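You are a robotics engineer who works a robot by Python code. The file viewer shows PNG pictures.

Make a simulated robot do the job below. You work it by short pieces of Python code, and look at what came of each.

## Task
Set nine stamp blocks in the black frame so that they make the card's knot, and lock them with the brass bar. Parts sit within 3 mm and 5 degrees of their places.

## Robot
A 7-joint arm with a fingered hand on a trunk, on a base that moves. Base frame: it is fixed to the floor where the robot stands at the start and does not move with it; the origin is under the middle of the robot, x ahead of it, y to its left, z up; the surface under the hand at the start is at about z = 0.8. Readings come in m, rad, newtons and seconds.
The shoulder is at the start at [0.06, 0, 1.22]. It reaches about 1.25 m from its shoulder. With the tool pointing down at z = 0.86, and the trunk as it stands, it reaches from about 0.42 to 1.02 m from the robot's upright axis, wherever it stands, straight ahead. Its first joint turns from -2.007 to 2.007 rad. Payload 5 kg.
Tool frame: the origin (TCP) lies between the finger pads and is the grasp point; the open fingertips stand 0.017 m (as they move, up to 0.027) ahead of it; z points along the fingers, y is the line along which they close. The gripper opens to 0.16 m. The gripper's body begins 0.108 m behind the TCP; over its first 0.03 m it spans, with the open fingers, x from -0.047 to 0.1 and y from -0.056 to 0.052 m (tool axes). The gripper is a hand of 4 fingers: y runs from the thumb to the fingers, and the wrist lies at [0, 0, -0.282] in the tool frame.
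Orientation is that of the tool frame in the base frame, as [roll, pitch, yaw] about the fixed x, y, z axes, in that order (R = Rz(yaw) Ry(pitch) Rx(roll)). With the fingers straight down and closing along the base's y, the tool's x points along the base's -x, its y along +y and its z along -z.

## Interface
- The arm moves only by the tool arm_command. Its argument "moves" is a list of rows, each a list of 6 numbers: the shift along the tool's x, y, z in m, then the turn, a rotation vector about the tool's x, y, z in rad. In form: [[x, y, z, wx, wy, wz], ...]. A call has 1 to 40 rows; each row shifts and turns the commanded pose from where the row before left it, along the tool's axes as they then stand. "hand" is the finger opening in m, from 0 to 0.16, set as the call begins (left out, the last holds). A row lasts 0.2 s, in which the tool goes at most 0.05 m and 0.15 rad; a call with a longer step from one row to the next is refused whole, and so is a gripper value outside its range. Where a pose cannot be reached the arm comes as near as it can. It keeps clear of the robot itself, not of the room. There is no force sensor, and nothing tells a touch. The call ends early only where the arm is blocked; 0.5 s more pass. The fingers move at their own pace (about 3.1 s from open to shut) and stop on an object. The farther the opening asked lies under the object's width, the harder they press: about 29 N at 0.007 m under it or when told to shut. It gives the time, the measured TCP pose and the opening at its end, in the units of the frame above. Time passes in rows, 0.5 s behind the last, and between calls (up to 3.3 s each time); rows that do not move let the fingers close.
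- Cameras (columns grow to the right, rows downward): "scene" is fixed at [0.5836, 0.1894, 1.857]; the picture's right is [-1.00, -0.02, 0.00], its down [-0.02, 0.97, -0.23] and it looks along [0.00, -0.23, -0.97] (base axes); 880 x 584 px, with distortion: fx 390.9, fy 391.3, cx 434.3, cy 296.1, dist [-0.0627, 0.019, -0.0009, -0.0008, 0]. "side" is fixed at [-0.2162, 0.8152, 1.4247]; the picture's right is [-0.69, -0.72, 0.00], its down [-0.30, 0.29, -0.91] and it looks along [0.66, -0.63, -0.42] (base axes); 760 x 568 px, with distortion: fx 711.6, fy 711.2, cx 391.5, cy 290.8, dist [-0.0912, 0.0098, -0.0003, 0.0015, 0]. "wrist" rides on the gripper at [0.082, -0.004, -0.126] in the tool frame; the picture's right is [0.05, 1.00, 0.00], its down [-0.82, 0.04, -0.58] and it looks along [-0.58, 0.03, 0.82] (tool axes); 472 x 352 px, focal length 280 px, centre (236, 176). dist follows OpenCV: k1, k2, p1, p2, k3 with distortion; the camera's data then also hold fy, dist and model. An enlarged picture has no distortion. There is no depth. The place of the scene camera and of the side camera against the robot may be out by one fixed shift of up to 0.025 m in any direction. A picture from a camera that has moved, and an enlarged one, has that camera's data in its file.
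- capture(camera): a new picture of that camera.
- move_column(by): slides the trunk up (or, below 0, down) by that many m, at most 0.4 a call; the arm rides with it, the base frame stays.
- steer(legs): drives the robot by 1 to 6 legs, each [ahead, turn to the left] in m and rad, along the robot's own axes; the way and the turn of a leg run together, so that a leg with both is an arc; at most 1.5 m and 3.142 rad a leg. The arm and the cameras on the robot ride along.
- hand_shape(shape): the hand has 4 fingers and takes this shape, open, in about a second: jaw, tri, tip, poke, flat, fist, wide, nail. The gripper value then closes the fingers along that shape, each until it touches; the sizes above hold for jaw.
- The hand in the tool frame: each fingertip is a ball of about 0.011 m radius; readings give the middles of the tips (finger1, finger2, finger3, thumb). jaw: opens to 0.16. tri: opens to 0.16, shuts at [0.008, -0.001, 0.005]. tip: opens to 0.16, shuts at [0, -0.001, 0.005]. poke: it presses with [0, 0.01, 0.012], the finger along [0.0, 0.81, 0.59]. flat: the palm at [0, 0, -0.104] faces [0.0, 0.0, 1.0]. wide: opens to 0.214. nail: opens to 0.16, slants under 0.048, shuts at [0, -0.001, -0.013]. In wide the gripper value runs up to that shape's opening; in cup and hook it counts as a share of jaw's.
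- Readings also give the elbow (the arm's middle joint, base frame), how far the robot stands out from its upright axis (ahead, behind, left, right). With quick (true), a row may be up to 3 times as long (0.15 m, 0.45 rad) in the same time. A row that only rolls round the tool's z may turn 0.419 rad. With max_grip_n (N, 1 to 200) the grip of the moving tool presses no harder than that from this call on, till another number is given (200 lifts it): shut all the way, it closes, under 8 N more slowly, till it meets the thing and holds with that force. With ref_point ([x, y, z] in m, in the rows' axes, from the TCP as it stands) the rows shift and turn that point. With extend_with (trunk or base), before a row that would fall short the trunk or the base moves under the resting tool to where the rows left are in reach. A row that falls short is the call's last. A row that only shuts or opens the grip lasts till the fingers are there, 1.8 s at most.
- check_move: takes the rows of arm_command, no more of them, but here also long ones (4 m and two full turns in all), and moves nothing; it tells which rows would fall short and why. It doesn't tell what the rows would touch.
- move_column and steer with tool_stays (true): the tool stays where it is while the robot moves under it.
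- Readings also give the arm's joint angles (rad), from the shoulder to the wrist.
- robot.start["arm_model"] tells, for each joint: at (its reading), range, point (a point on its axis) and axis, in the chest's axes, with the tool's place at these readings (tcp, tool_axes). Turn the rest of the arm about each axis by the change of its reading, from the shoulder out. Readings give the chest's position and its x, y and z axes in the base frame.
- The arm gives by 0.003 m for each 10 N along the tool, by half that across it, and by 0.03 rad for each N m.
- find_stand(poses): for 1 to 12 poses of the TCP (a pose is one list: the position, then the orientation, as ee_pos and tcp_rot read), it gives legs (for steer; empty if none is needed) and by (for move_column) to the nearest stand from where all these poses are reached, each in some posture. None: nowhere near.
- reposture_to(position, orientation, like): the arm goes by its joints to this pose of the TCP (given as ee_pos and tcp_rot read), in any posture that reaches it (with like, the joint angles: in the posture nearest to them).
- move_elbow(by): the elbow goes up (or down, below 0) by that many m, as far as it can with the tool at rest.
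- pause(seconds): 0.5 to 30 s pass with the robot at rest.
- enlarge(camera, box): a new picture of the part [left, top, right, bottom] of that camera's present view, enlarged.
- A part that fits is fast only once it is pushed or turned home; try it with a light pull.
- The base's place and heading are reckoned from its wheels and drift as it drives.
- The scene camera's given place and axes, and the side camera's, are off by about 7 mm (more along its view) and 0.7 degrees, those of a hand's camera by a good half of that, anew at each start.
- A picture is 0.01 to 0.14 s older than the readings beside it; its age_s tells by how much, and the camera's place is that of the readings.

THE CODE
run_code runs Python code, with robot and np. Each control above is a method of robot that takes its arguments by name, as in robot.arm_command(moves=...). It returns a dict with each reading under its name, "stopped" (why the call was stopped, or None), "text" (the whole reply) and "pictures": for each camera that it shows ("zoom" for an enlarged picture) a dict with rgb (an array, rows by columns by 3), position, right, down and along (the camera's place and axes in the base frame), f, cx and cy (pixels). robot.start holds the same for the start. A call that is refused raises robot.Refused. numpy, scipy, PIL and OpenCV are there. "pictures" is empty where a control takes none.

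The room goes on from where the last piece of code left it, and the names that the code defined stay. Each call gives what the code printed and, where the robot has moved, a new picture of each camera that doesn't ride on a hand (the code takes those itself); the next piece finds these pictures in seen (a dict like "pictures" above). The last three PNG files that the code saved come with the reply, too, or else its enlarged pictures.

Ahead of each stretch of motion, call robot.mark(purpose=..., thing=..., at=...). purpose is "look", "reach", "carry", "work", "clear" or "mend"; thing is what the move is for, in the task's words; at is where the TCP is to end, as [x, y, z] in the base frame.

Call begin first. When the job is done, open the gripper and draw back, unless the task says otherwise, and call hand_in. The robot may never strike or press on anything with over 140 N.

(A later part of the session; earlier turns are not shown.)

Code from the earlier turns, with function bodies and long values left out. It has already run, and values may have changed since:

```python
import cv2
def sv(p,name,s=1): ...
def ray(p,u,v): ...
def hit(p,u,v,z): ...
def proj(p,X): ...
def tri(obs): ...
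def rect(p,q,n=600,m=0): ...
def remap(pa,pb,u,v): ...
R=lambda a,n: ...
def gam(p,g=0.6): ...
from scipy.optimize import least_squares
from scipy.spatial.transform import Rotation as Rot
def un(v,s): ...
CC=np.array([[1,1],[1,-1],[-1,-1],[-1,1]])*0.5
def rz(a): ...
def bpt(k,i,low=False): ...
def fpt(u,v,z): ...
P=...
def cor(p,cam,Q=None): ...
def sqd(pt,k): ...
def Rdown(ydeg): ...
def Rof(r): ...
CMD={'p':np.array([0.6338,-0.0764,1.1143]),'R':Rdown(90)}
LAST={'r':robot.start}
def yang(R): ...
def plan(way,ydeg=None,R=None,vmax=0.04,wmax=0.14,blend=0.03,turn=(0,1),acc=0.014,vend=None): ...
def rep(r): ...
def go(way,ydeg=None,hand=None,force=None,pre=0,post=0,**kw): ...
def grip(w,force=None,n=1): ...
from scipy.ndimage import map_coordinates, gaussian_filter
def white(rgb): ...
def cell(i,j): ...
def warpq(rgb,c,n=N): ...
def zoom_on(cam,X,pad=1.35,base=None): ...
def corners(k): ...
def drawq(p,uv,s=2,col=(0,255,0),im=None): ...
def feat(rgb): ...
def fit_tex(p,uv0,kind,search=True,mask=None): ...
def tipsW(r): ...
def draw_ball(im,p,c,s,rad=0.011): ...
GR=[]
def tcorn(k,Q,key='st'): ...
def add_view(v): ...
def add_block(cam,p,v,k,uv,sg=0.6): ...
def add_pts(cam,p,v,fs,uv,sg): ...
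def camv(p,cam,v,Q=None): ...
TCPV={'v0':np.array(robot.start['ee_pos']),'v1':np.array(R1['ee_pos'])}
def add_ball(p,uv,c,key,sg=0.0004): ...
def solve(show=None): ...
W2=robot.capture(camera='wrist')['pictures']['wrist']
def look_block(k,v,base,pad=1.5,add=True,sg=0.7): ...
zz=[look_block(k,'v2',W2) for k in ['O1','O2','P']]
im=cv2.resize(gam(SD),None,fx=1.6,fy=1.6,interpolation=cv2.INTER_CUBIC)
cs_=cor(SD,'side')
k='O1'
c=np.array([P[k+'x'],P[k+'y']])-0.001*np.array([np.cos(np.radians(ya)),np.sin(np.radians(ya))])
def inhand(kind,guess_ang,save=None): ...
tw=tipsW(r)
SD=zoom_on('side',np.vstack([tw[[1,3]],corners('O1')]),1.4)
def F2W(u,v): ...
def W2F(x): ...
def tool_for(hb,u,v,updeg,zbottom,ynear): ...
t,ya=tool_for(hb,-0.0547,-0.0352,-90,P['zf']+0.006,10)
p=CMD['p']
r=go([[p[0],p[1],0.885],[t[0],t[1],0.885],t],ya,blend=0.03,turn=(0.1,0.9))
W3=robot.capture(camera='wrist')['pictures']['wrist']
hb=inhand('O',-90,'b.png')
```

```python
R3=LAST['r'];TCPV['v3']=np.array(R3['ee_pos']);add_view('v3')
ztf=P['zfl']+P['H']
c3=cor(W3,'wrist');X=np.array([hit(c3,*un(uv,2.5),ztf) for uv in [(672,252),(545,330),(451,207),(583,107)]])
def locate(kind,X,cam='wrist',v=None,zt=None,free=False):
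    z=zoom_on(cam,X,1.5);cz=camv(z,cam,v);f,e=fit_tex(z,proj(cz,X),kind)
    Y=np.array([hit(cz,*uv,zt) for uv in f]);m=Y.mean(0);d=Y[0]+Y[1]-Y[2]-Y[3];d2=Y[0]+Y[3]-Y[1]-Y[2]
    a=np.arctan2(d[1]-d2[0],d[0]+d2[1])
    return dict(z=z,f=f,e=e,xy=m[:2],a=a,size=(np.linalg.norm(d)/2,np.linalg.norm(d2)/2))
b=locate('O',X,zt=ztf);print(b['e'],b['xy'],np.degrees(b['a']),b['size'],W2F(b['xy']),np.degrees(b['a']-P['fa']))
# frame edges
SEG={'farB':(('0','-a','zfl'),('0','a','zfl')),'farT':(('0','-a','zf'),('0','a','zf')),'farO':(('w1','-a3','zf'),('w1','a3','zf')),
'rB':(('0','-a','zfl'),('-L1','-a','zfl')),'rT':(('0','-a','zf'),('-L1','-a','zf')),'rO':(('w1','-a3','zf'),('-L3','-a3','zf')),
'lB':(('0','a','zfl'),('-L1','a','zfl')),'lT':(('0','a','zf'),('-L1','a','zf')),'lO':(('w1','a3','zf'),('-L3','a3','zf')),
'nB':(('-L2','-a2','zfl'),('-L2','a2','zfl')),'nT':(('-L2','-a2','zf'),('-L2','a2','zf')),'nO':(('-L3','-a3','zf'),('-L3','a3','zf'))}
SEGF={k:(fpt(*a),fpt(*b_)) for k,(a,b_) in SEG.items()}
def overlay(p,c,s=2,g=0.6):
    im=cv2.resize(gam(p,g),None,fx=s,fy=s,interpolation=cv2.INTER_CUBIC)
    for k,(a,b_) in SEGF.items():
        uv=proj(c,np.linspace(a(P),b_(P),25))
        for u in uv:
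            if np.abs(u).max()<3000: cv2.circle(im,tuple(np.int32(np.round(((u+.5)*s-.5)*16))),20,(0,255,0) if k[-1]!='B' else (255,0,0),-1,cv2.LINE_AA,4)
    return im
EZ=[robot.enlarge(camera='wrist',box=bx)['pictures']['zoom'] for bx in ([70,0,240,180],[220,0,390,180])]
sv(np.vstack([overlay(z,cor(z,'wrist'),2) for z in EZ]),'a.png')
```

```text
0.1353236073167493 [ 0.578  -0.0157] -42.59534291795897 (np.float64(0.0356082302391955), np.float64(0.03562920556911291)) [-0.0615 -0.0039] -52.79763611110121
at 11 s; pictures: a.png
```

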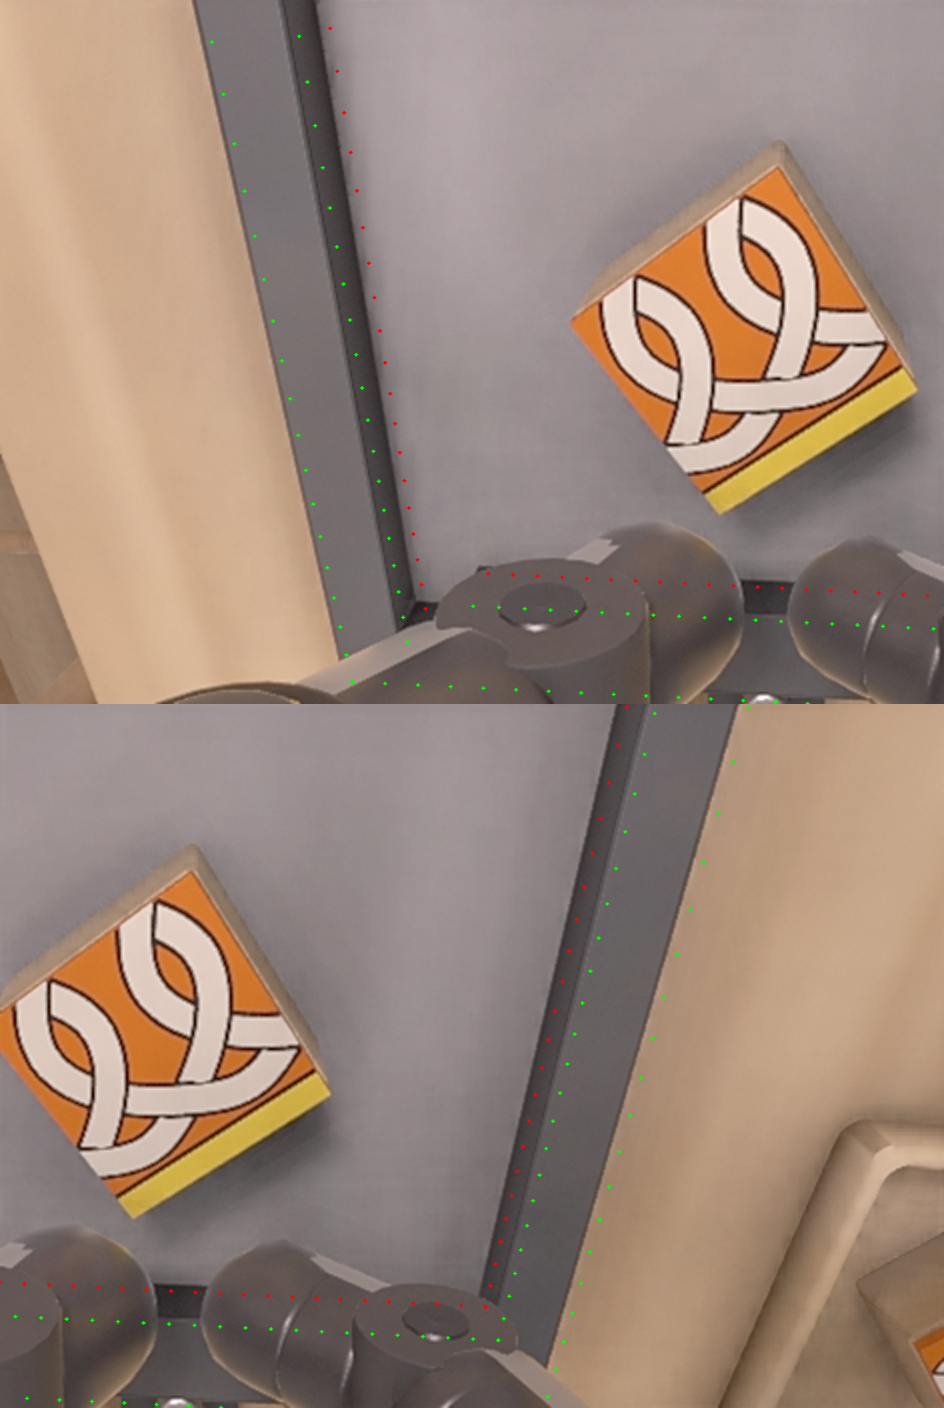

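```python
def edge_pts(p,c,key,rng=10,n=40,tr=(0.03,0.97),minc=25):
    """points of a frame edge, dark on the wall's side and light on the other"""
    a,b_=[f(P) for f in SEGF[key]];g=gaussian_filter(p['rgb'].astype(np.float32).mean(2),0.8);Hh,Ww=g.shape
    ctr=np.array([*F2W(-0.06,0),a[2]]);out=[]
    d3=(b_-a)/np.linalg.norm(b_-a);n3=np.cross(d3,[0,0,1.]);n3*=np.sign(n3@(ctr-a))*(-1 if key[-1]=='O' else 1)
    for t in np.linspace(*tr,n):
        X=a+(b_-a)*t;u,u1,u2=proj(c,[X,X+d3*.001,X+n3*.001]);tn=(u1-u)/np.linalg.norm(u1-u);nn=np.array([-tn[1],tn[0]]);nn*=np.sign(nn@(u2-u))
        ss=np.arange(-rng-4,rng+4.01,0.25);w=u+ss[:,None]*nn
        if w[:,0].min()<3 or w[:,1].min()<3 or w[:,0].max()>Ww-4 or w[:,1].max()>Hh-4: continue
        pr=np.mean([map_coordinates(g,[w[:,1]+j*tn[1],w[:,0]+j*tn[0]],order=1) for j in (-2,-1,0,1,2)],0)
        gr=gaussian_filter(np.gradient(pr),2);i=16+gr[16:-16].argmax()
        if pr[i+12]-pr[i-12]<minc: continue
        den=gr[i-1]-2*gr[i]+gr[i+1];off=0.5*(gr[i-1]-gr[i+1])/den if den<0 else 0
        out.append((u+(ss[i]+np.clip(off,-1,1)*.25)*nn,t))
    if len(out)<4: return np.zeros((0,2))
    U=np.array([o[0] for o in out]);best=None
    for i in range(len(U)):
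        for j in range(i+2,len(U)):
            d=(U[j]-U[i])/np.linalg.norm(U[j]-U[i]);e=np.abs((U-U[i])@[-d[1],d[0]])<0.5
            if best is None or e.sum()>best.sum():best=e
    return U[best] if best.sum()>=4 else np.zeros((0,2))
def edge_res(c,Q,key,U):
    a,b_=[f(Q) for f in SEGF[key]];o=c['position'];nrm=np.cross(a-o,b_-o);nrm/=np.linalg.norm(nrm)
    d=np.outer((U[:,0]-c['cx'])/c['f'],c['right'])+np.outer((U[:,1]-c['cy'])/c['f'],c['down'])+c['along']
    return d@nrm*c['f']
def add_edge(cam,p,v,key,U,sg=0.4):
    w=sg*np.sqrt(max(1,len(U)/3));GR.append((cam,p,v,lambda c,Q:edge_res(c,Q,key,U)/w))
ims=[]
for z,keys in zip(EZ,(['nB','nO','rB'],['farB','farO','rB'])):
    im=cv2.resize(gam(z),None,fx=1.5,fy=1.5)
    for key in keys:
        U=edge_pts(z,cor(z,'wrist'),key,n=80 if key=='rB' else 40);print(key,len(U))
        if len(U):add_edge('wrist',z,'v3',key,U)
        for u in U: cv2.circle(im,tuple(np.int32(u*1.5)),2,(0,255,0),-1)
    ims.append(im)
sv(np.hstack(ims),'a.png')
# the block in the frame, seen by all three cameras
P['Mx'],P['My'],P['Ma']=float(b['xy'][0]),float(b['xy'][1]),float(b['a'])
def fcorn(k,Q):
    xy=np.array([Q[k+'x'],Q[k+'y']])+CC@rz(Q[k+'a']).T*Q['st'];return np.c_[xy,np.full(4,Q['zfl']+Q['H'])]
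def add_fblock(cam,p,v,k,uv,sg=0.7): GR.append((cam,p,v,lambda c,Q:((proj(c,fcorn(k,Q))-uv)/sg).ravel()))
add_fblock('wrist',b['z'],'v3','M',b['f'])
bs=locate('O',fcorn('M',P),'side',zt=ztf);print(bs['e'],bs['xy']);add_fblock('side',bs['z'],None,'M',bs['f'],0.4)
s=solve(['s','z','H','f','a','L','M','w','v3'])
print(W2F([P['Mx'],P['My']]),np.degrees(P['Ma']-P['fa']))
```

```text
nB 31
nO 29
rB 15
farB 35
farO 29
rB 10
0.1238990972483549 [ 0.5806 -0.0173]
rms 0.7532152939805792 max 4.629515128703453
s=0.0356(0.1); zt=0.8257(1.5); H=0.0236(0.2); fx=0.6374(0.6); fy=0.0005(0.6); fa=0.1759(1.8); w1=0.0119(0.1); a3=0.0725(0.1); L3=0.1334(0.3); a=0.0546(0.1); L1=0.1091(0.2); L2=0.1218(0.3); a2=0.0630(0.2); zf=0.8148(1.5); zfl=0.8031(1.6); z0=0.7981(1.6); scene0=-0.0203(2.0); scene1=-0.0010(2.2); scene2=0.0059(2.4); scene3=-0.0014(2.1); scene4=0.0074(1.8); scene5=0.0112(1.6); side0=-0.0070(2.3); side1=-0.0018(1.5); side2=0.0098(2.5); side3=0.0011(0.4); side4=0.0034(1.6); side5=0.0017(0.8); wrist0=0.0027(0.6); wrist1=0.0013(0.8); wrist2=-0.0054(1.5); wrist3=-0.0046(1.4); wrist4=-0.0081(1.8); wrist5=-0.0024(1.8); st=0.0357(0.1); v3_0=0.0006(0.5); v3_1=-0.0002(0.4); v3_2=-0.0001(0.3); v3_3=-0.0023(1.9); v3_4=0.0037(2.7); v3_5=0.0023(1.5); Mx=0.5794(0.6); My=-0.0154(0.6); Ma=-0.7425(2.8)
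[-0.0599 -0.0054] -52.62132255584423
at 11 s; pictures: a.png
```

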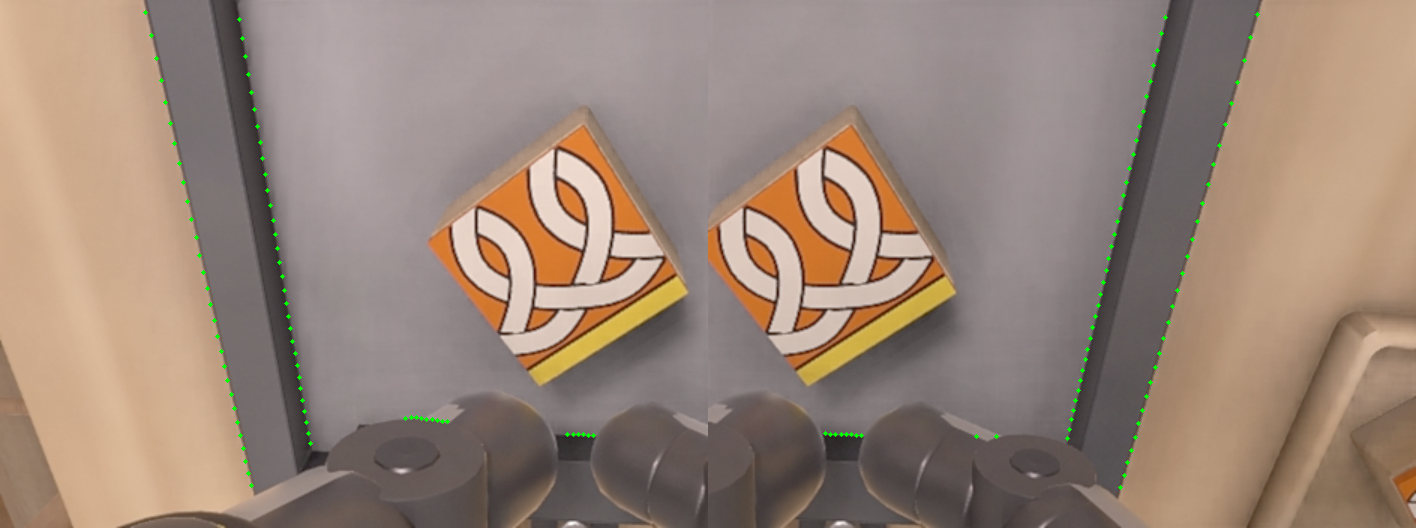

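```python
del GR[-6]
s=solve(['s','z','H','f','a','L','M','w','v3'])
TH=np.radians(2.5)
def Rg(ya): return Rdown(ya)@Rot.from_rotvec([-TH,0,0]).as_matrix()
def gog(way,ya=None,**kw):
    if ya is None: ya=yang(CMD['R'])
    return go(way,ya,R=Rg(ya),**kw)
ya=np.degrees(P['Ma'])+90;ztf=P['zfl']+P['H']
robot.mark(purpose='mend',thing='orange edge stamp block',at=[P['Mx'],P['My'],ztf+0.0015])
r=gog([[P['Mx'],P['My'],0.857]],ya,hand=0.048)
b=locate('O',fcorn('M',P),zt=ztf);print(b['e'],b['xy'],np.degrees(b['a']),b['size'])
if r['grip_width']>0.045 and np.linalg.norm(b['xy']-[P['Mx'],P['My']])<0.003:
    r=gog([[*b['xy'],ztf+0.0015]],ya,acc=0.008)
    r=grip(0.0,force=8)
    hb=inhand('O',-90,'a.png')
    tw=tipsW(r);SD=zoom_on('side',np.vstack([tw[[1,3]],fcorn('M',P)]),1.4);sv(gam(SD),'b.png',1.5)
```

```text
rms 0.6001824051657291 max 4.869657403915446
s=0.0356(0.1); zt=0.8258(1.5); H=0.0237(0.2); fx=0.6374(0.5); fy=0.0003(0.6); fa=0.1765(1.8); w1=0.0119(0.1); a3=0.0725(0.1); L3=0.1333(0.3); a=0.0546(0.1); L1=0.1090(0.2); L2=0.1217(0.2); a2=0.0630(0.2); zf=0.8148(1.5); zfl=0.8032(1.5); z0=0.7981(1.5); scene0=-0.0204(2.0); scene1=-0.0012(2.2); scene2=0.0066(2.3); scene3=-0.0014(2.1); scene4=0.0074(1.8); scene5=0.0108(1.6); side0=-0.0065(2.3); side1=-0.0019(1.4); side2=0.0108(2.4); side3=0.0011(0.4); side4=0.0031(1.5); side5=0.0016(0.8); wrist0=0.0022(0.6); wrist1=0.0013(0.7); wrist2=-0.0054(1.5); wrist3=-0.0045(1.4); wrist4=-0.0063(1.7); wrist5=-0.0012(1.8); st=0.0357(0.1); v3_0=0.0005(0.4); v3_1=-0.0002(0.4); v3_2=-0.0000(0.3); v3_3=-0.0012(1.8); v3_4=-0.0003(1.9); v3_5=0.0007(1.4); Mx=0.5792(0.6); My=-0.0152(0.6); Ma=-0.7436(2.8)
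6 rows
t 13.2 stop None pos [0.5794, -0.0156, 0.8574] err mm [ 0.2 -0.4  0.4] rot err deg [-0.16 -0.09  0.29] grip 0.0469
  tips [[0.0295, 0.124, -0.0129], [0.0003, 0.0343, 0.0057], [-0.0295, 0.1235, -0.0125], [0.0001, -0.0359, 0.003]] j [0.166, 0.703, 0.138, 2.189, -0.248, 0.234, -0.651]
0.09348284206079338 [ 0.5797 -0.0158] -42.66374633543223 (np.float64(0.03568396839203956), np.float64(0.03567865038455245))
4 rows
t 14.2 stop None pos [0.579, -0.0163, 0.8302] err mm [-0.7 -0.5  1.8] rot err deg [-0.04  0.04  0.06] grip 0.0469
  tips [[0.0295, 0.124, -0.0129], [0.0003, 0.0343, 0.0057], [-0.0295, 0.1235, -0.0125], [0.0001, -0.0372, 0.0044]] j [0.15, 0.763, 0.117, 2.175, -0.257, 0.188, -0.644]
t 15.7 stop None pos [0.5787, -0.0164, 0.8303] err mm [-1.  -0.6  1.9] rot err deg [-0.04  0.04  0.06] grip 0.0318
  tips [[0.0303, 0.111, -0.004], [0.0002, 0.0262, 0.0065], [-0.0305, 0.1108, -0.0028], [0.0006, -0.0288, 0.0045]] j [0.148, 0.763, 0.115, 2.175, -0.257, 0.187, -0.644]
held: fit 0.111 res 0.07 top centre in tool mm [0.41 2.55 3.32] tilt xy deg [ 0.12 -0.39] yaw -42.44 vs tool y -89.89 world [ 0.5802 -0.0141  0.8271]
at 16 s; pictures: scene, side, a.png, b.png
```

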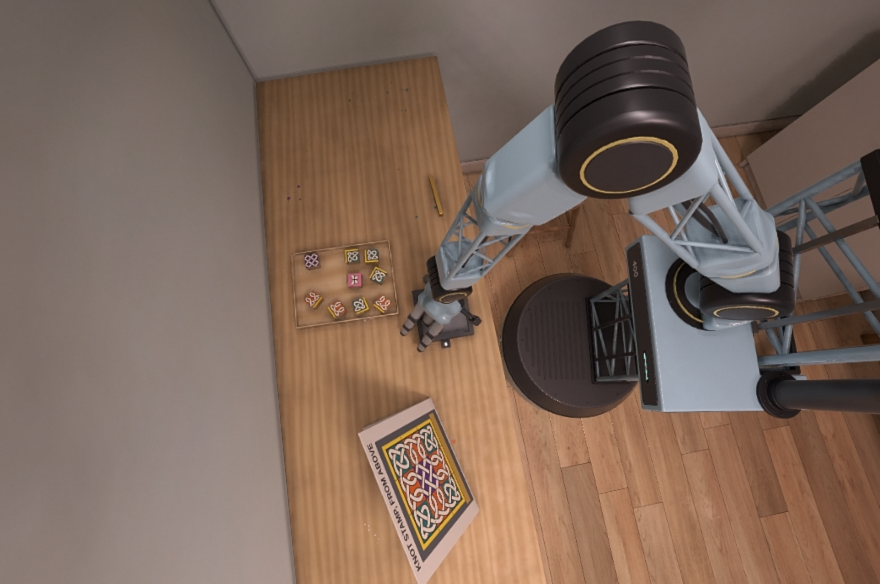

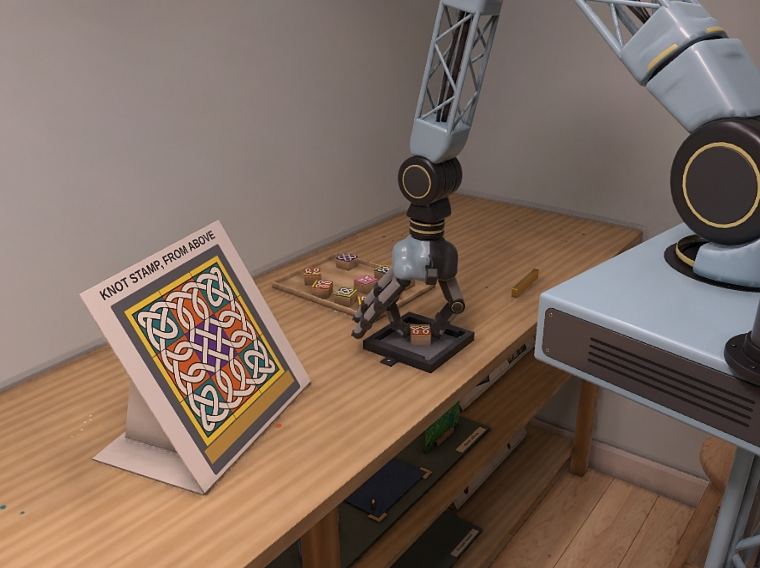

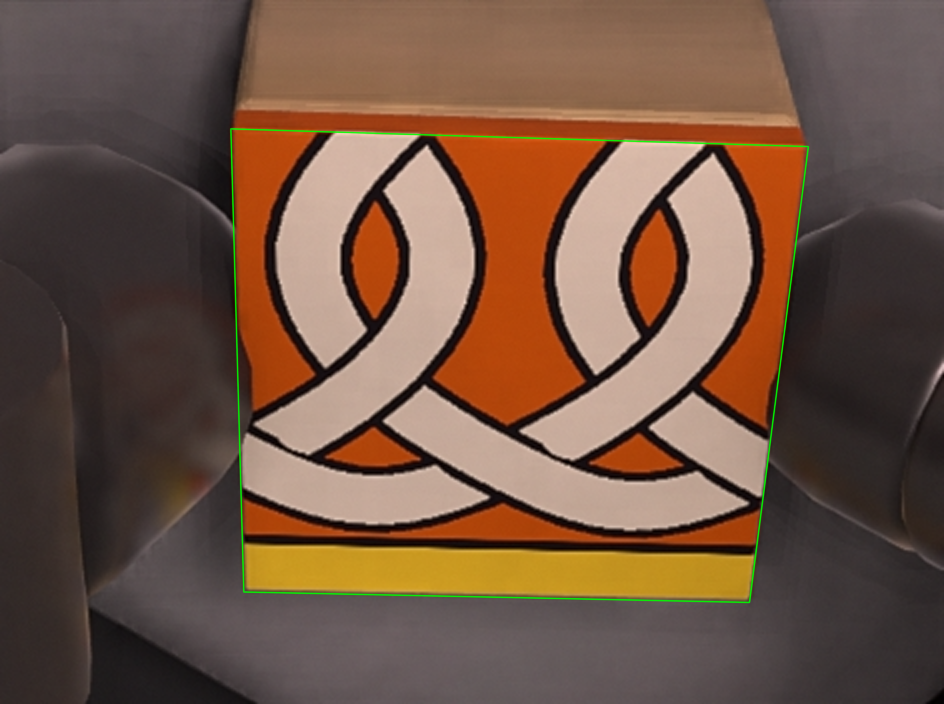

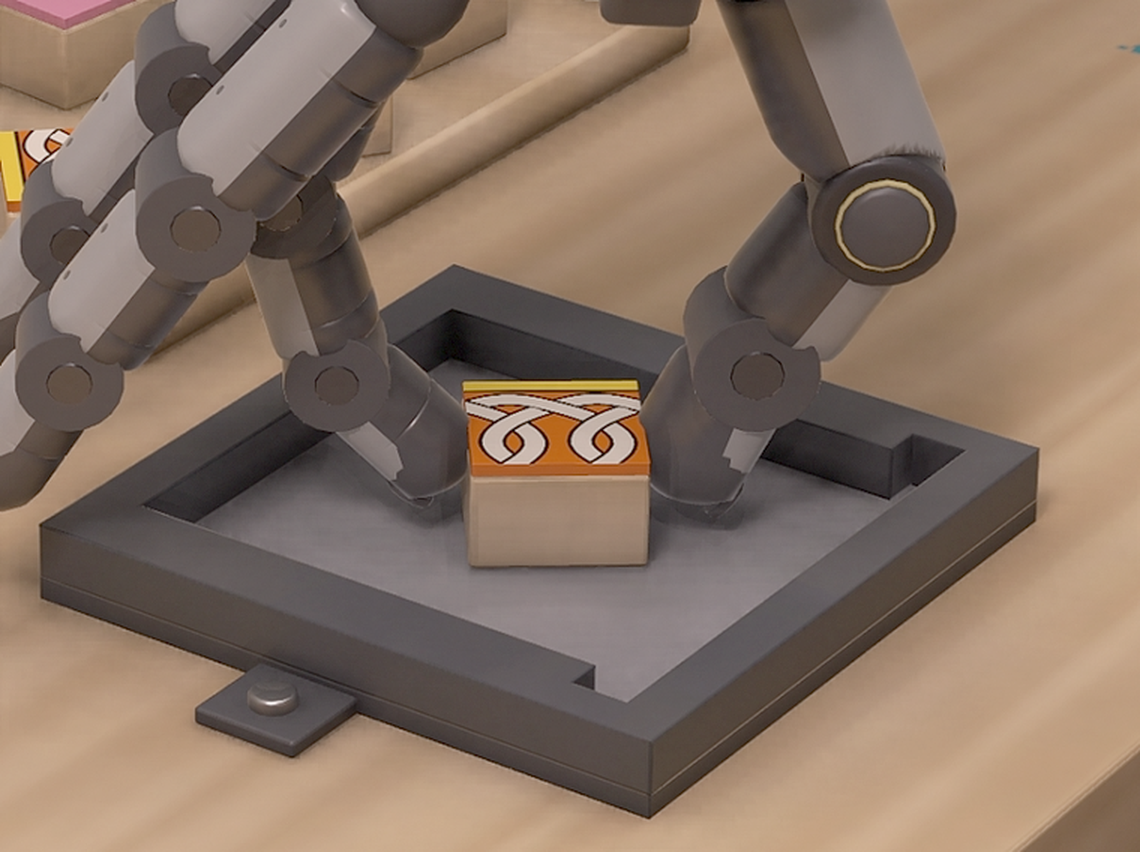

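```python
SD=robot.enlarge(camera='side',box=[392,312,452,356])['pictures']['zoom']
im=cv2.resize(gam(SD,0.5),None,fx=1.6,fy=1.6,interpolation=cv2.INTER_CUBIC);cs_=cor(SD,'side')
for i in (1,3): draw_ball(im,cs_,tw[i],1.6,0.013 if i==3 else 0.011)
drawq(SD,proj(cs_,fcorn('M',P)),1.6,im=im);sv(im,'a.png')
z=robot.enlarge(camera='wrist',box=[140,100,340,220])['pictures']['zoom']
im=cv2.resize(gam(z,0.5),None,fx=3,fy=3,interpolation=cv2.INTER_CUBIC)
for i in (1,3): draw_ball(im,cor(z,'wrist'),tw[i],3,0.013 if i==3 else 0.011)
sv(im,'b.png')
```

```text
at 16 s; pictures: a.png, b.png
```

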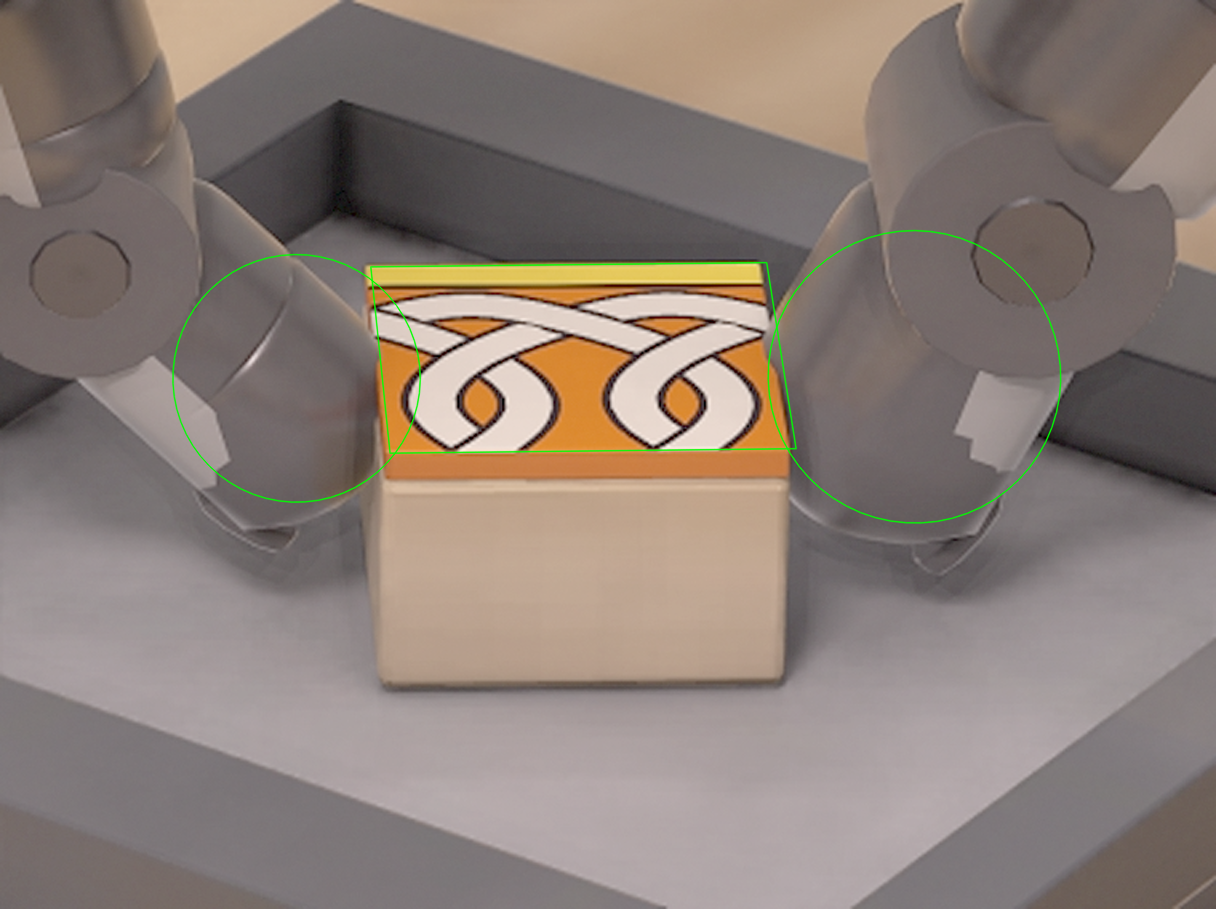

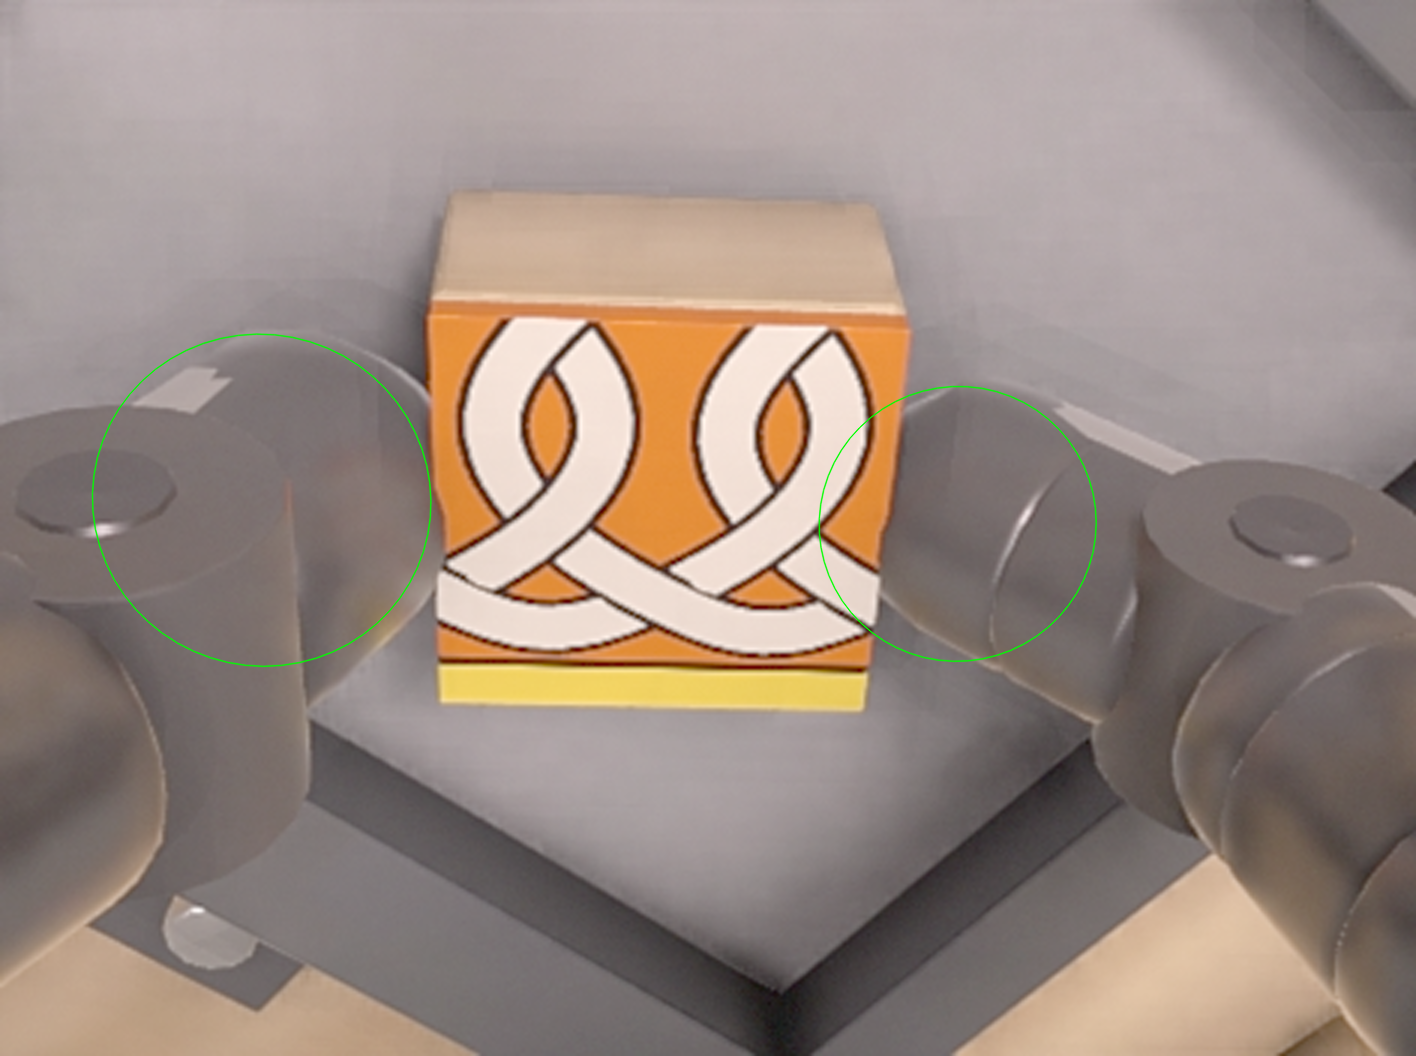

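```python
def tool_for(hb,u,v,updeg,zbottom,ynear):
    pt,Rt=hb; b=Rg(0)@Rt[:,0]; rel=np.degrees(np.arctan2(b[1],b[0]))
    ya=np.degrees(P['fa'])+updeg-rel; ya=(ya-ynear+180)%360-180+ynear
    return np.array([*F2W(u,v),zbottom+P['H']])-Rg(ya)@pt,ya
t,ya=tool_for(hb,-0.0548,-0.0330,-90,P['zfl']+0.005,10);print(t,ya)
p=CMD['p']
r=gog([[p[0],p[1],t[2]+0.002],[t[0]*0.7+p[0]*0.3,t[1]*0.7+p[1]*0.3,t[2]+0.002],t],ya,blend=0.008,turn=(0.1,0.8),acc=0.008)
hb=inhand('O',-90)
W4=robot.capture(camera='wrist')['pictures']['wrist'];sv(overlay(W4,cor(W4,'wrist'),2.8,0.7),'a.png')
```

```text
[ 0.5867 -0.0427  0.8351] 10.009660777842555
7 rows
t 17.6 stop None pos [0.5876, -0.0422, 0.8362] err mm [0.9 0.5 1.1] rot err deg [0.2  0.21 0.2 ] grip 0.0315
  tips [[0.03, 0.0993, 0.0028], [0.0002, 0.0262, 0.0065], [-0.0294, 0.0942, 0.0043], [0.0006, -0.0288, 0.0045]] j [0.101, 0.747, 0.014, 2.164, 0.024, 0.19, -0.293]
held: fit 0.132 res 0.2 top centre in tool mm [0.44 0.77 1.82] tilt xy deg [ 0.16 -0.45] yaw -79.78 vs tool y -89.98 world [ 0.5883 -0.0416  0.8344]
at 18 s; pictures: scene, side, a.png
```

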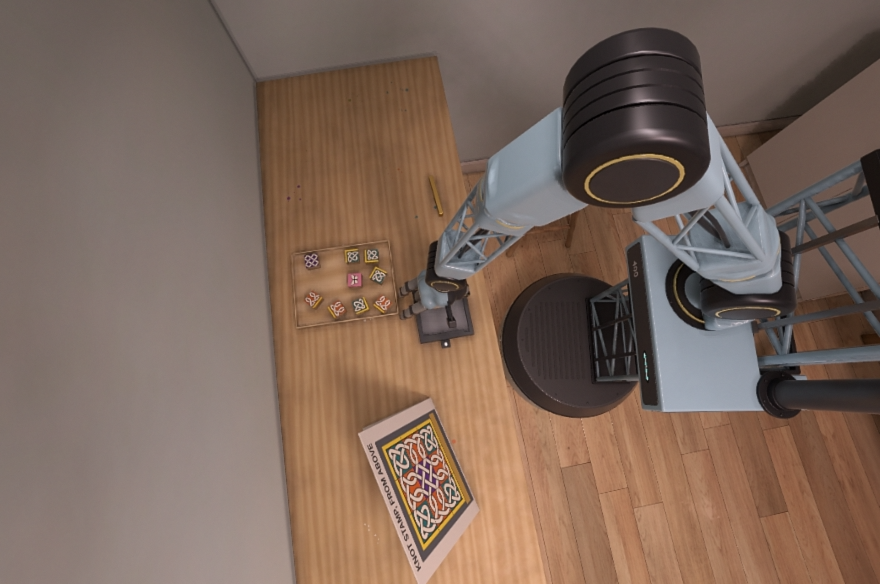

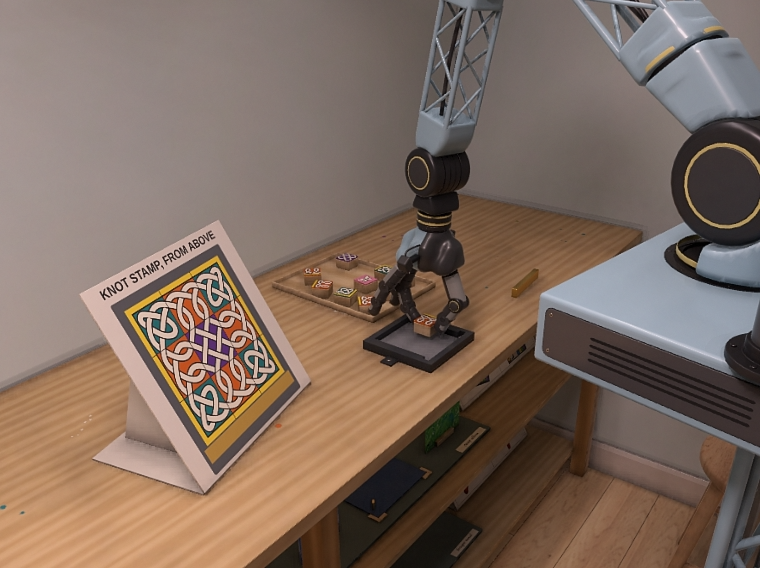

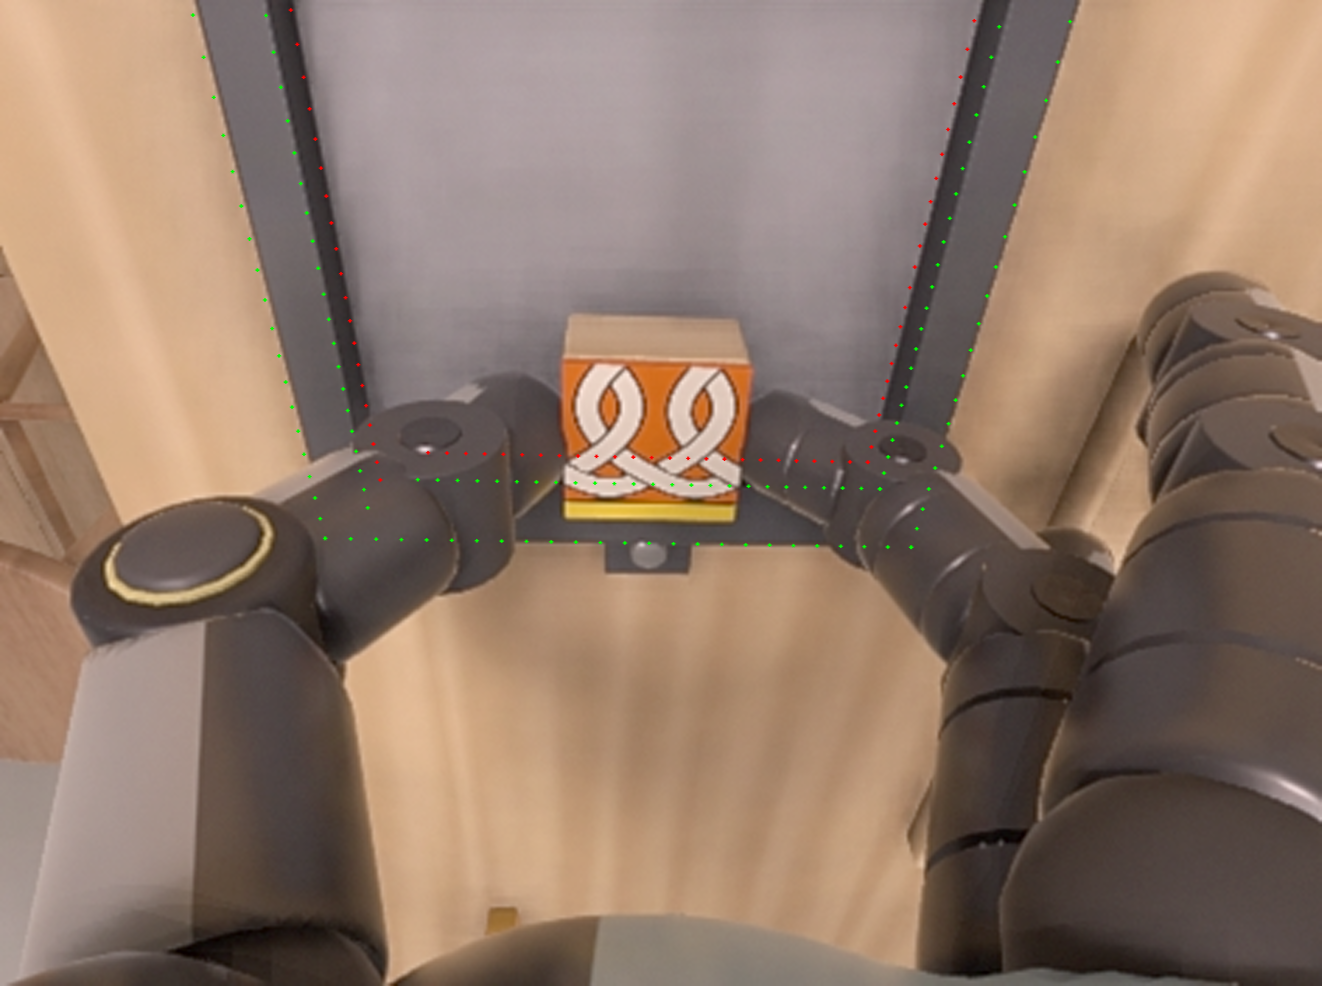

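```python
FM=[np.array([(570,360),(470,360),(340,410),(240,485),(60,530),(0,700),(0,986),(400,986),(360,665),(525,580),(575,490)])/2.8,
    np.array([(735,375),(810,375),(975,430),(1040,510),(1120,510),(1125,260),(1322,250),(1322,986),(905,986),(930,665),(820,540),(730,490)])/2.8]
PLACED={}  # name -> (u,v,up angle in the frame, rad)
def pcorn(u,v,a,z,s=None): return np.c_[F2W(u,v)+CC@rz(a+P['fa']).T*(s or P['st']),np.full(4,z)]
def hull(c,top,h): return cv2.convexHull(np.float32(proj(c,np.vstack([top,top-[0,0,h]]))))
def free_pts(U,z,base,hulls,fm=True):
    keep=[]
    for u in U:
        ub=((u[0]-z['cx'])/z['f']*base['f']+base['cx'],(u[1]-z['cy'])/z['f']*base['f']+base['cy'])
        keep.append(all(cv2.pointPolygonTest(np.float32(h),ub,True)<-2 for h in (FM if fm else [])+hulls))
    return U[np.array(keep,bool)] if len(U) else U
def corr(c,d,t):
    c=dict(c);Rv=Rot.from_rotvec(d[3:]).as_matrix();c['position']=t+Rv@(c['position']-t)+d[:3]
    for n in ('right','down','along'): c[n]=Rv@c[n]
    return c
def view_fix(held=None,save='a.png',extra=[]):
    base=robot.capture(camera='wrist')['pictures']['wrist'];cb=cor(base,'wrist');t=np.array(LAST['r']['ee_pos'])
    hulls=[hull(cb,pcorn(*x,P['zfl']+P['H'],0.037),P['H']) for x in PLACED.values()]+extra
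    if held is not None: hulls.append(hull(cb,held,P['H']))
    zs=[robot.enlarge(camera='wrist',box=bx)['pictures']['zoom'] for bx in ([0,0,236,176],[236,0,472,176],[118,100,354,276],[0,120,236,296],[236,120,472,296])]
    E=[];im=cv2.resize(gam(base,0.7),None,fx=2.8,fy=2.8,interpolation=cv2.INTER_CUBIC)
    for z in zs:
        c=cor(z,'wrist');o=np.array([*W2F(c['position'])])
        vis={'far':o[0]<0,'n':o[0]>-P['L2'],'l':o[1]<P['a'],'r':o[1]>-P['a']}
        for w,vv in vis.items():
            for key in (w+('B' if vv else 'T'),w+'O'):
                U=edge_all(z,c,key);U=free_pts(U,z,base,hulls)
                if len(U)>=3:E.append((z,key,U))
    def res(d,w=True):
        r=[edge_res(corr(cor(z,'wrist'),d,t),P,key,U)/(0.4*np.sqrt(max(1,len(U)/4)) if w else 1) for z,key,U in E]
        return np.concatenate(r+[d[:3]/0.001,d[3:]/0.003]) if w else r
    d=np.zeros(6)
    for fs in (2,0.6): d=least_squares(res,d,x_scale=.001,loss='cauchy',f_scale=fs).x
    rr=res(d,False)
    for (z,key,U),e in zip(E,rr):
        for u,ee in zip(U,e):
            ub=(u-[z['cx'],z['cy']])/z['f']*base['f']+[base['cx'],base['cy']]
            cv2.circle(im,tuple(np.int32((ub+.5)*2.8)),2,(0,255,0) if abs(ee)<1 else (255,0,0),-1)
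    print('view fix mm',np.round(d[:3]*1000,2),'deg',np.round(np.degrees(d[3:]),2),[(k,len(U),round(float(np.median(e)),1)) for (z,k,U),e in zip(E,rr)])
    if save: sv(im,save)
    return d,t,E
def edge_all(p,c,key,rng=7,n=50,minc=22):
    a,b_=[f(P) for f in SEGF[key]];g=gaussian_filter(p['rgb'].astype(np.float32).mean(2),0.8);Hh,Ww=g.shape
    ctr=np.array([*F2W(-0.06,0),a[2]]);out=[]
    d3=(b_-a)/np.linalg.norm(b_-a);n3=np.cross(d3,[0,0,1.]);n3*=np.sign(n3@(ctr-a))*(-1 if key[-1]=='O' else 1)
    if key[-1]=='O' and (c['position']-a)@n3>0:   # the outer face is in view: its top edge is no outline
        return np.zeros((0,2))
    for t in np.linspace(0.03,0.97,n):
        X=a+(b_-a)*t;u,u1,u2=proj(c,[X,X+d3*.001,X+n3*.001]);tn=(u1-u)/np.linalg.norm(u1-u);nn=np.array([-tn[1],tn[0]]);nn*=np.sign(nn@(u2-u))
        ss=np.arange(-rng-4,rng+4.01,0.25);w=u+ss[:,None]*nn
        if w[:,0].min()<3 or w[:,1].min()<3 or w[:,0].max()>Ww-4 or w[:,1].max()>Hh-4: continue
        pr=np.mean([map_coordinates(g,[w[:,1]+j*tn[1],w[:,0]+j*tn[0]],order=1) for j in (-2,-1,0,1,2)],0)
        gr=gaussian_filter(np.gradient(pr),2);i=16+gr[16:-16].argmax()
        if pr[i+12]-pr[i-12]<minc or i in (16,len(ss)-17): continue
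        den=gr[i-1]-2*gr[i]+gr[i+1];off=0.5*(gr[i-1]-gr[i+1])/den if den<0 else 0
        out.append(u+(ss[i]+np.clip(off,-1,1)*.25)*nn)
    return np.array(out).reshape(-1,2)
def held_top(hb):
    r=LAST['r'];R=Rof(r);return np.array(r['ee_pos'])+(hb[0]+np.c_[CC*0.037,np.zeros(4)]@hb[1].T)@R.T
def held_in_frame(hb,d,t):
    R=Rot.from_rotvec(d[3:]).as_matrix()@Rof(LAST['r']);c=t+d[:3]+R@hb[0];Rb=R@hb[1]
    bot=c+Rb[:,2]*(-P['H']);a=np.degrees(np.arctan2(Rb[1,0],Rb[0,0])-P['fa'])
    print('held in frame: top uv mm',np.round(W2F(c)*1000,2),'bottom uv',np.round(W2F(bot)*1000,2),'up deg',round(a,2),'bottom over floor mm',round((bot[2]-P['zfl'])*1000,2))
    return (W2F(c)+W2F(bot))/2,a,bot[2]-P['zfl']
print(robot.capture(camera='wrist')['text'])
hb=inhand('O',-90)
d,t,E=view_fix(held_top(hb));m=held_in_frame(hb,d,t)
```

```text
taken
held: fit 0.132 res 0.19 top centre in tool mm [0.44 0.77 1.82] tilt xy deg [ 0.16 -0.45] yaw -79.78 vs tool y -89.98 world [ 0.5883 -0.0416  0.8344]
view fix mm [-0.9   0.38  0.07] deg [0.02 0.01 0.02] [('nB', 29, 0.0), ('nO', 28, 0.0), ('farB', 37, -0.1), ('farO', 28, 0.1), ('farB', 12, -0.1), ('farO', 6, 0.1), ('nB', 5, -0.0), ('rO', 18, -0.0), ('nB', 3, -0.1), ('nO', 7, 0.1), ('rO', 6, -0.0), ('farB', 6, -0.0), ('farO', 6, 0.1), ('rO', 12, -0.0)]
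held in frame: top uv mm [-56.5 -32.1] bottom uv [-56.31 -32.06] up deg -89.87 bottom over floor mm 7.59
at 18 s; pictures: a.png
```

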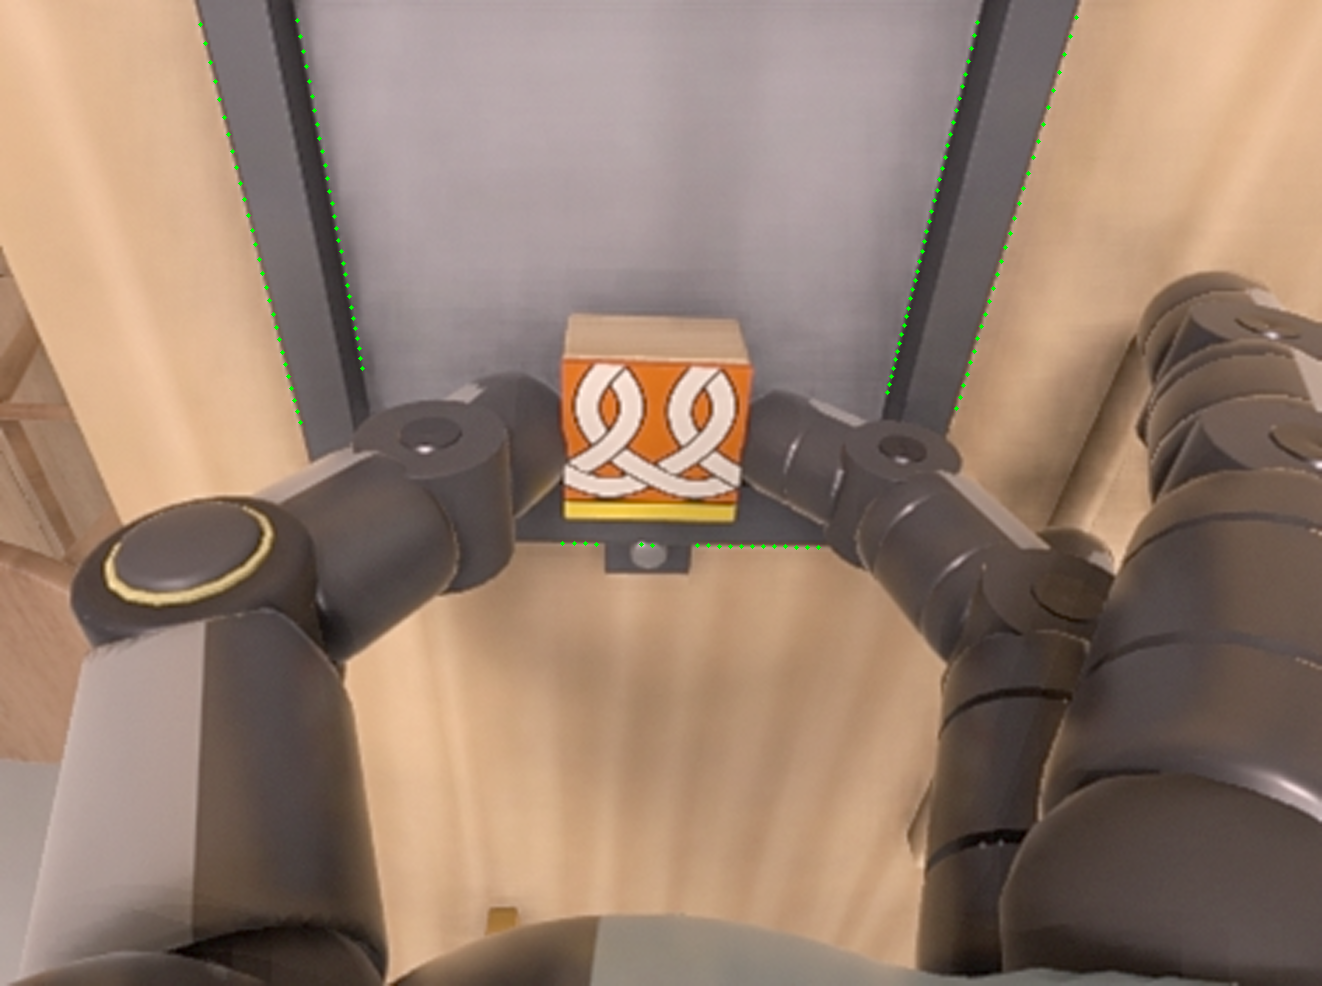

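```python
def shift(du,dv,dz): return CMD['p']+np.array([*(rz(P['fa'])@np.array([du,dv])),dz])
r=gog([shift(-0.0549-m[0][0],-0.0364-m[0][1],-m[2]+0.0004)],yang(CMD['R'])+(-90-m[1]),acc=0.004)
hb=inhand('O',-90)
d,t,E=view_fix(held_top(hb));m=held_in_frame(hb,d,t)
```

```text
2 rows
t 18.3 stop None pos [0.5898, -0.0461, 0.8294] err mm [0.9 0.6 1.5] rot err deg [ 0.21  0.15 -0.02] grip 0.0315
  tips [[0.03, 0.0993, 0.0028], [0.0002, 0.0262, 0.0065], [-0.0294, 0.0942, 0.0043], [0.0006, -0.0288, 0.0045]] j [0.106, 0.764, 0.014, 2.155, 0.024, 0.182, -0.291]
held: fit 0.128 res 0.18 top centre in tool mm [-0.05  0.02  2.75] tilt xy deg [-0.08  0.01] yaw -80.34 vs tool y -90.2 world [ 0.5899 -0.0461  0.8266]
view fix mm [-0.62  1.56  0.16] deg [ 0.09 -0.04  0.09] [('nB', 29, 0.0), ('nO', 29, 0.0), ('farB', 36, -0.1), ('farO', 27, 0.1), ('farB', 12, -0.1), ('rO', 17, 0.0), ('nB', 3, -0.1), ('nO', 9, 0.0), ('rO', 6, -0.0), ('farB', 6, -0.0), ('farO', 6, 0.1), ('rO', 11, 0.0)]
held in frame: top uv mm [-55.24 -35.7 ] bottom uv [-55.23 -35.7 ] up deg -90.37 bottom over floor mm -0.09
at 18 s; pictures: scene, side, a.png
```

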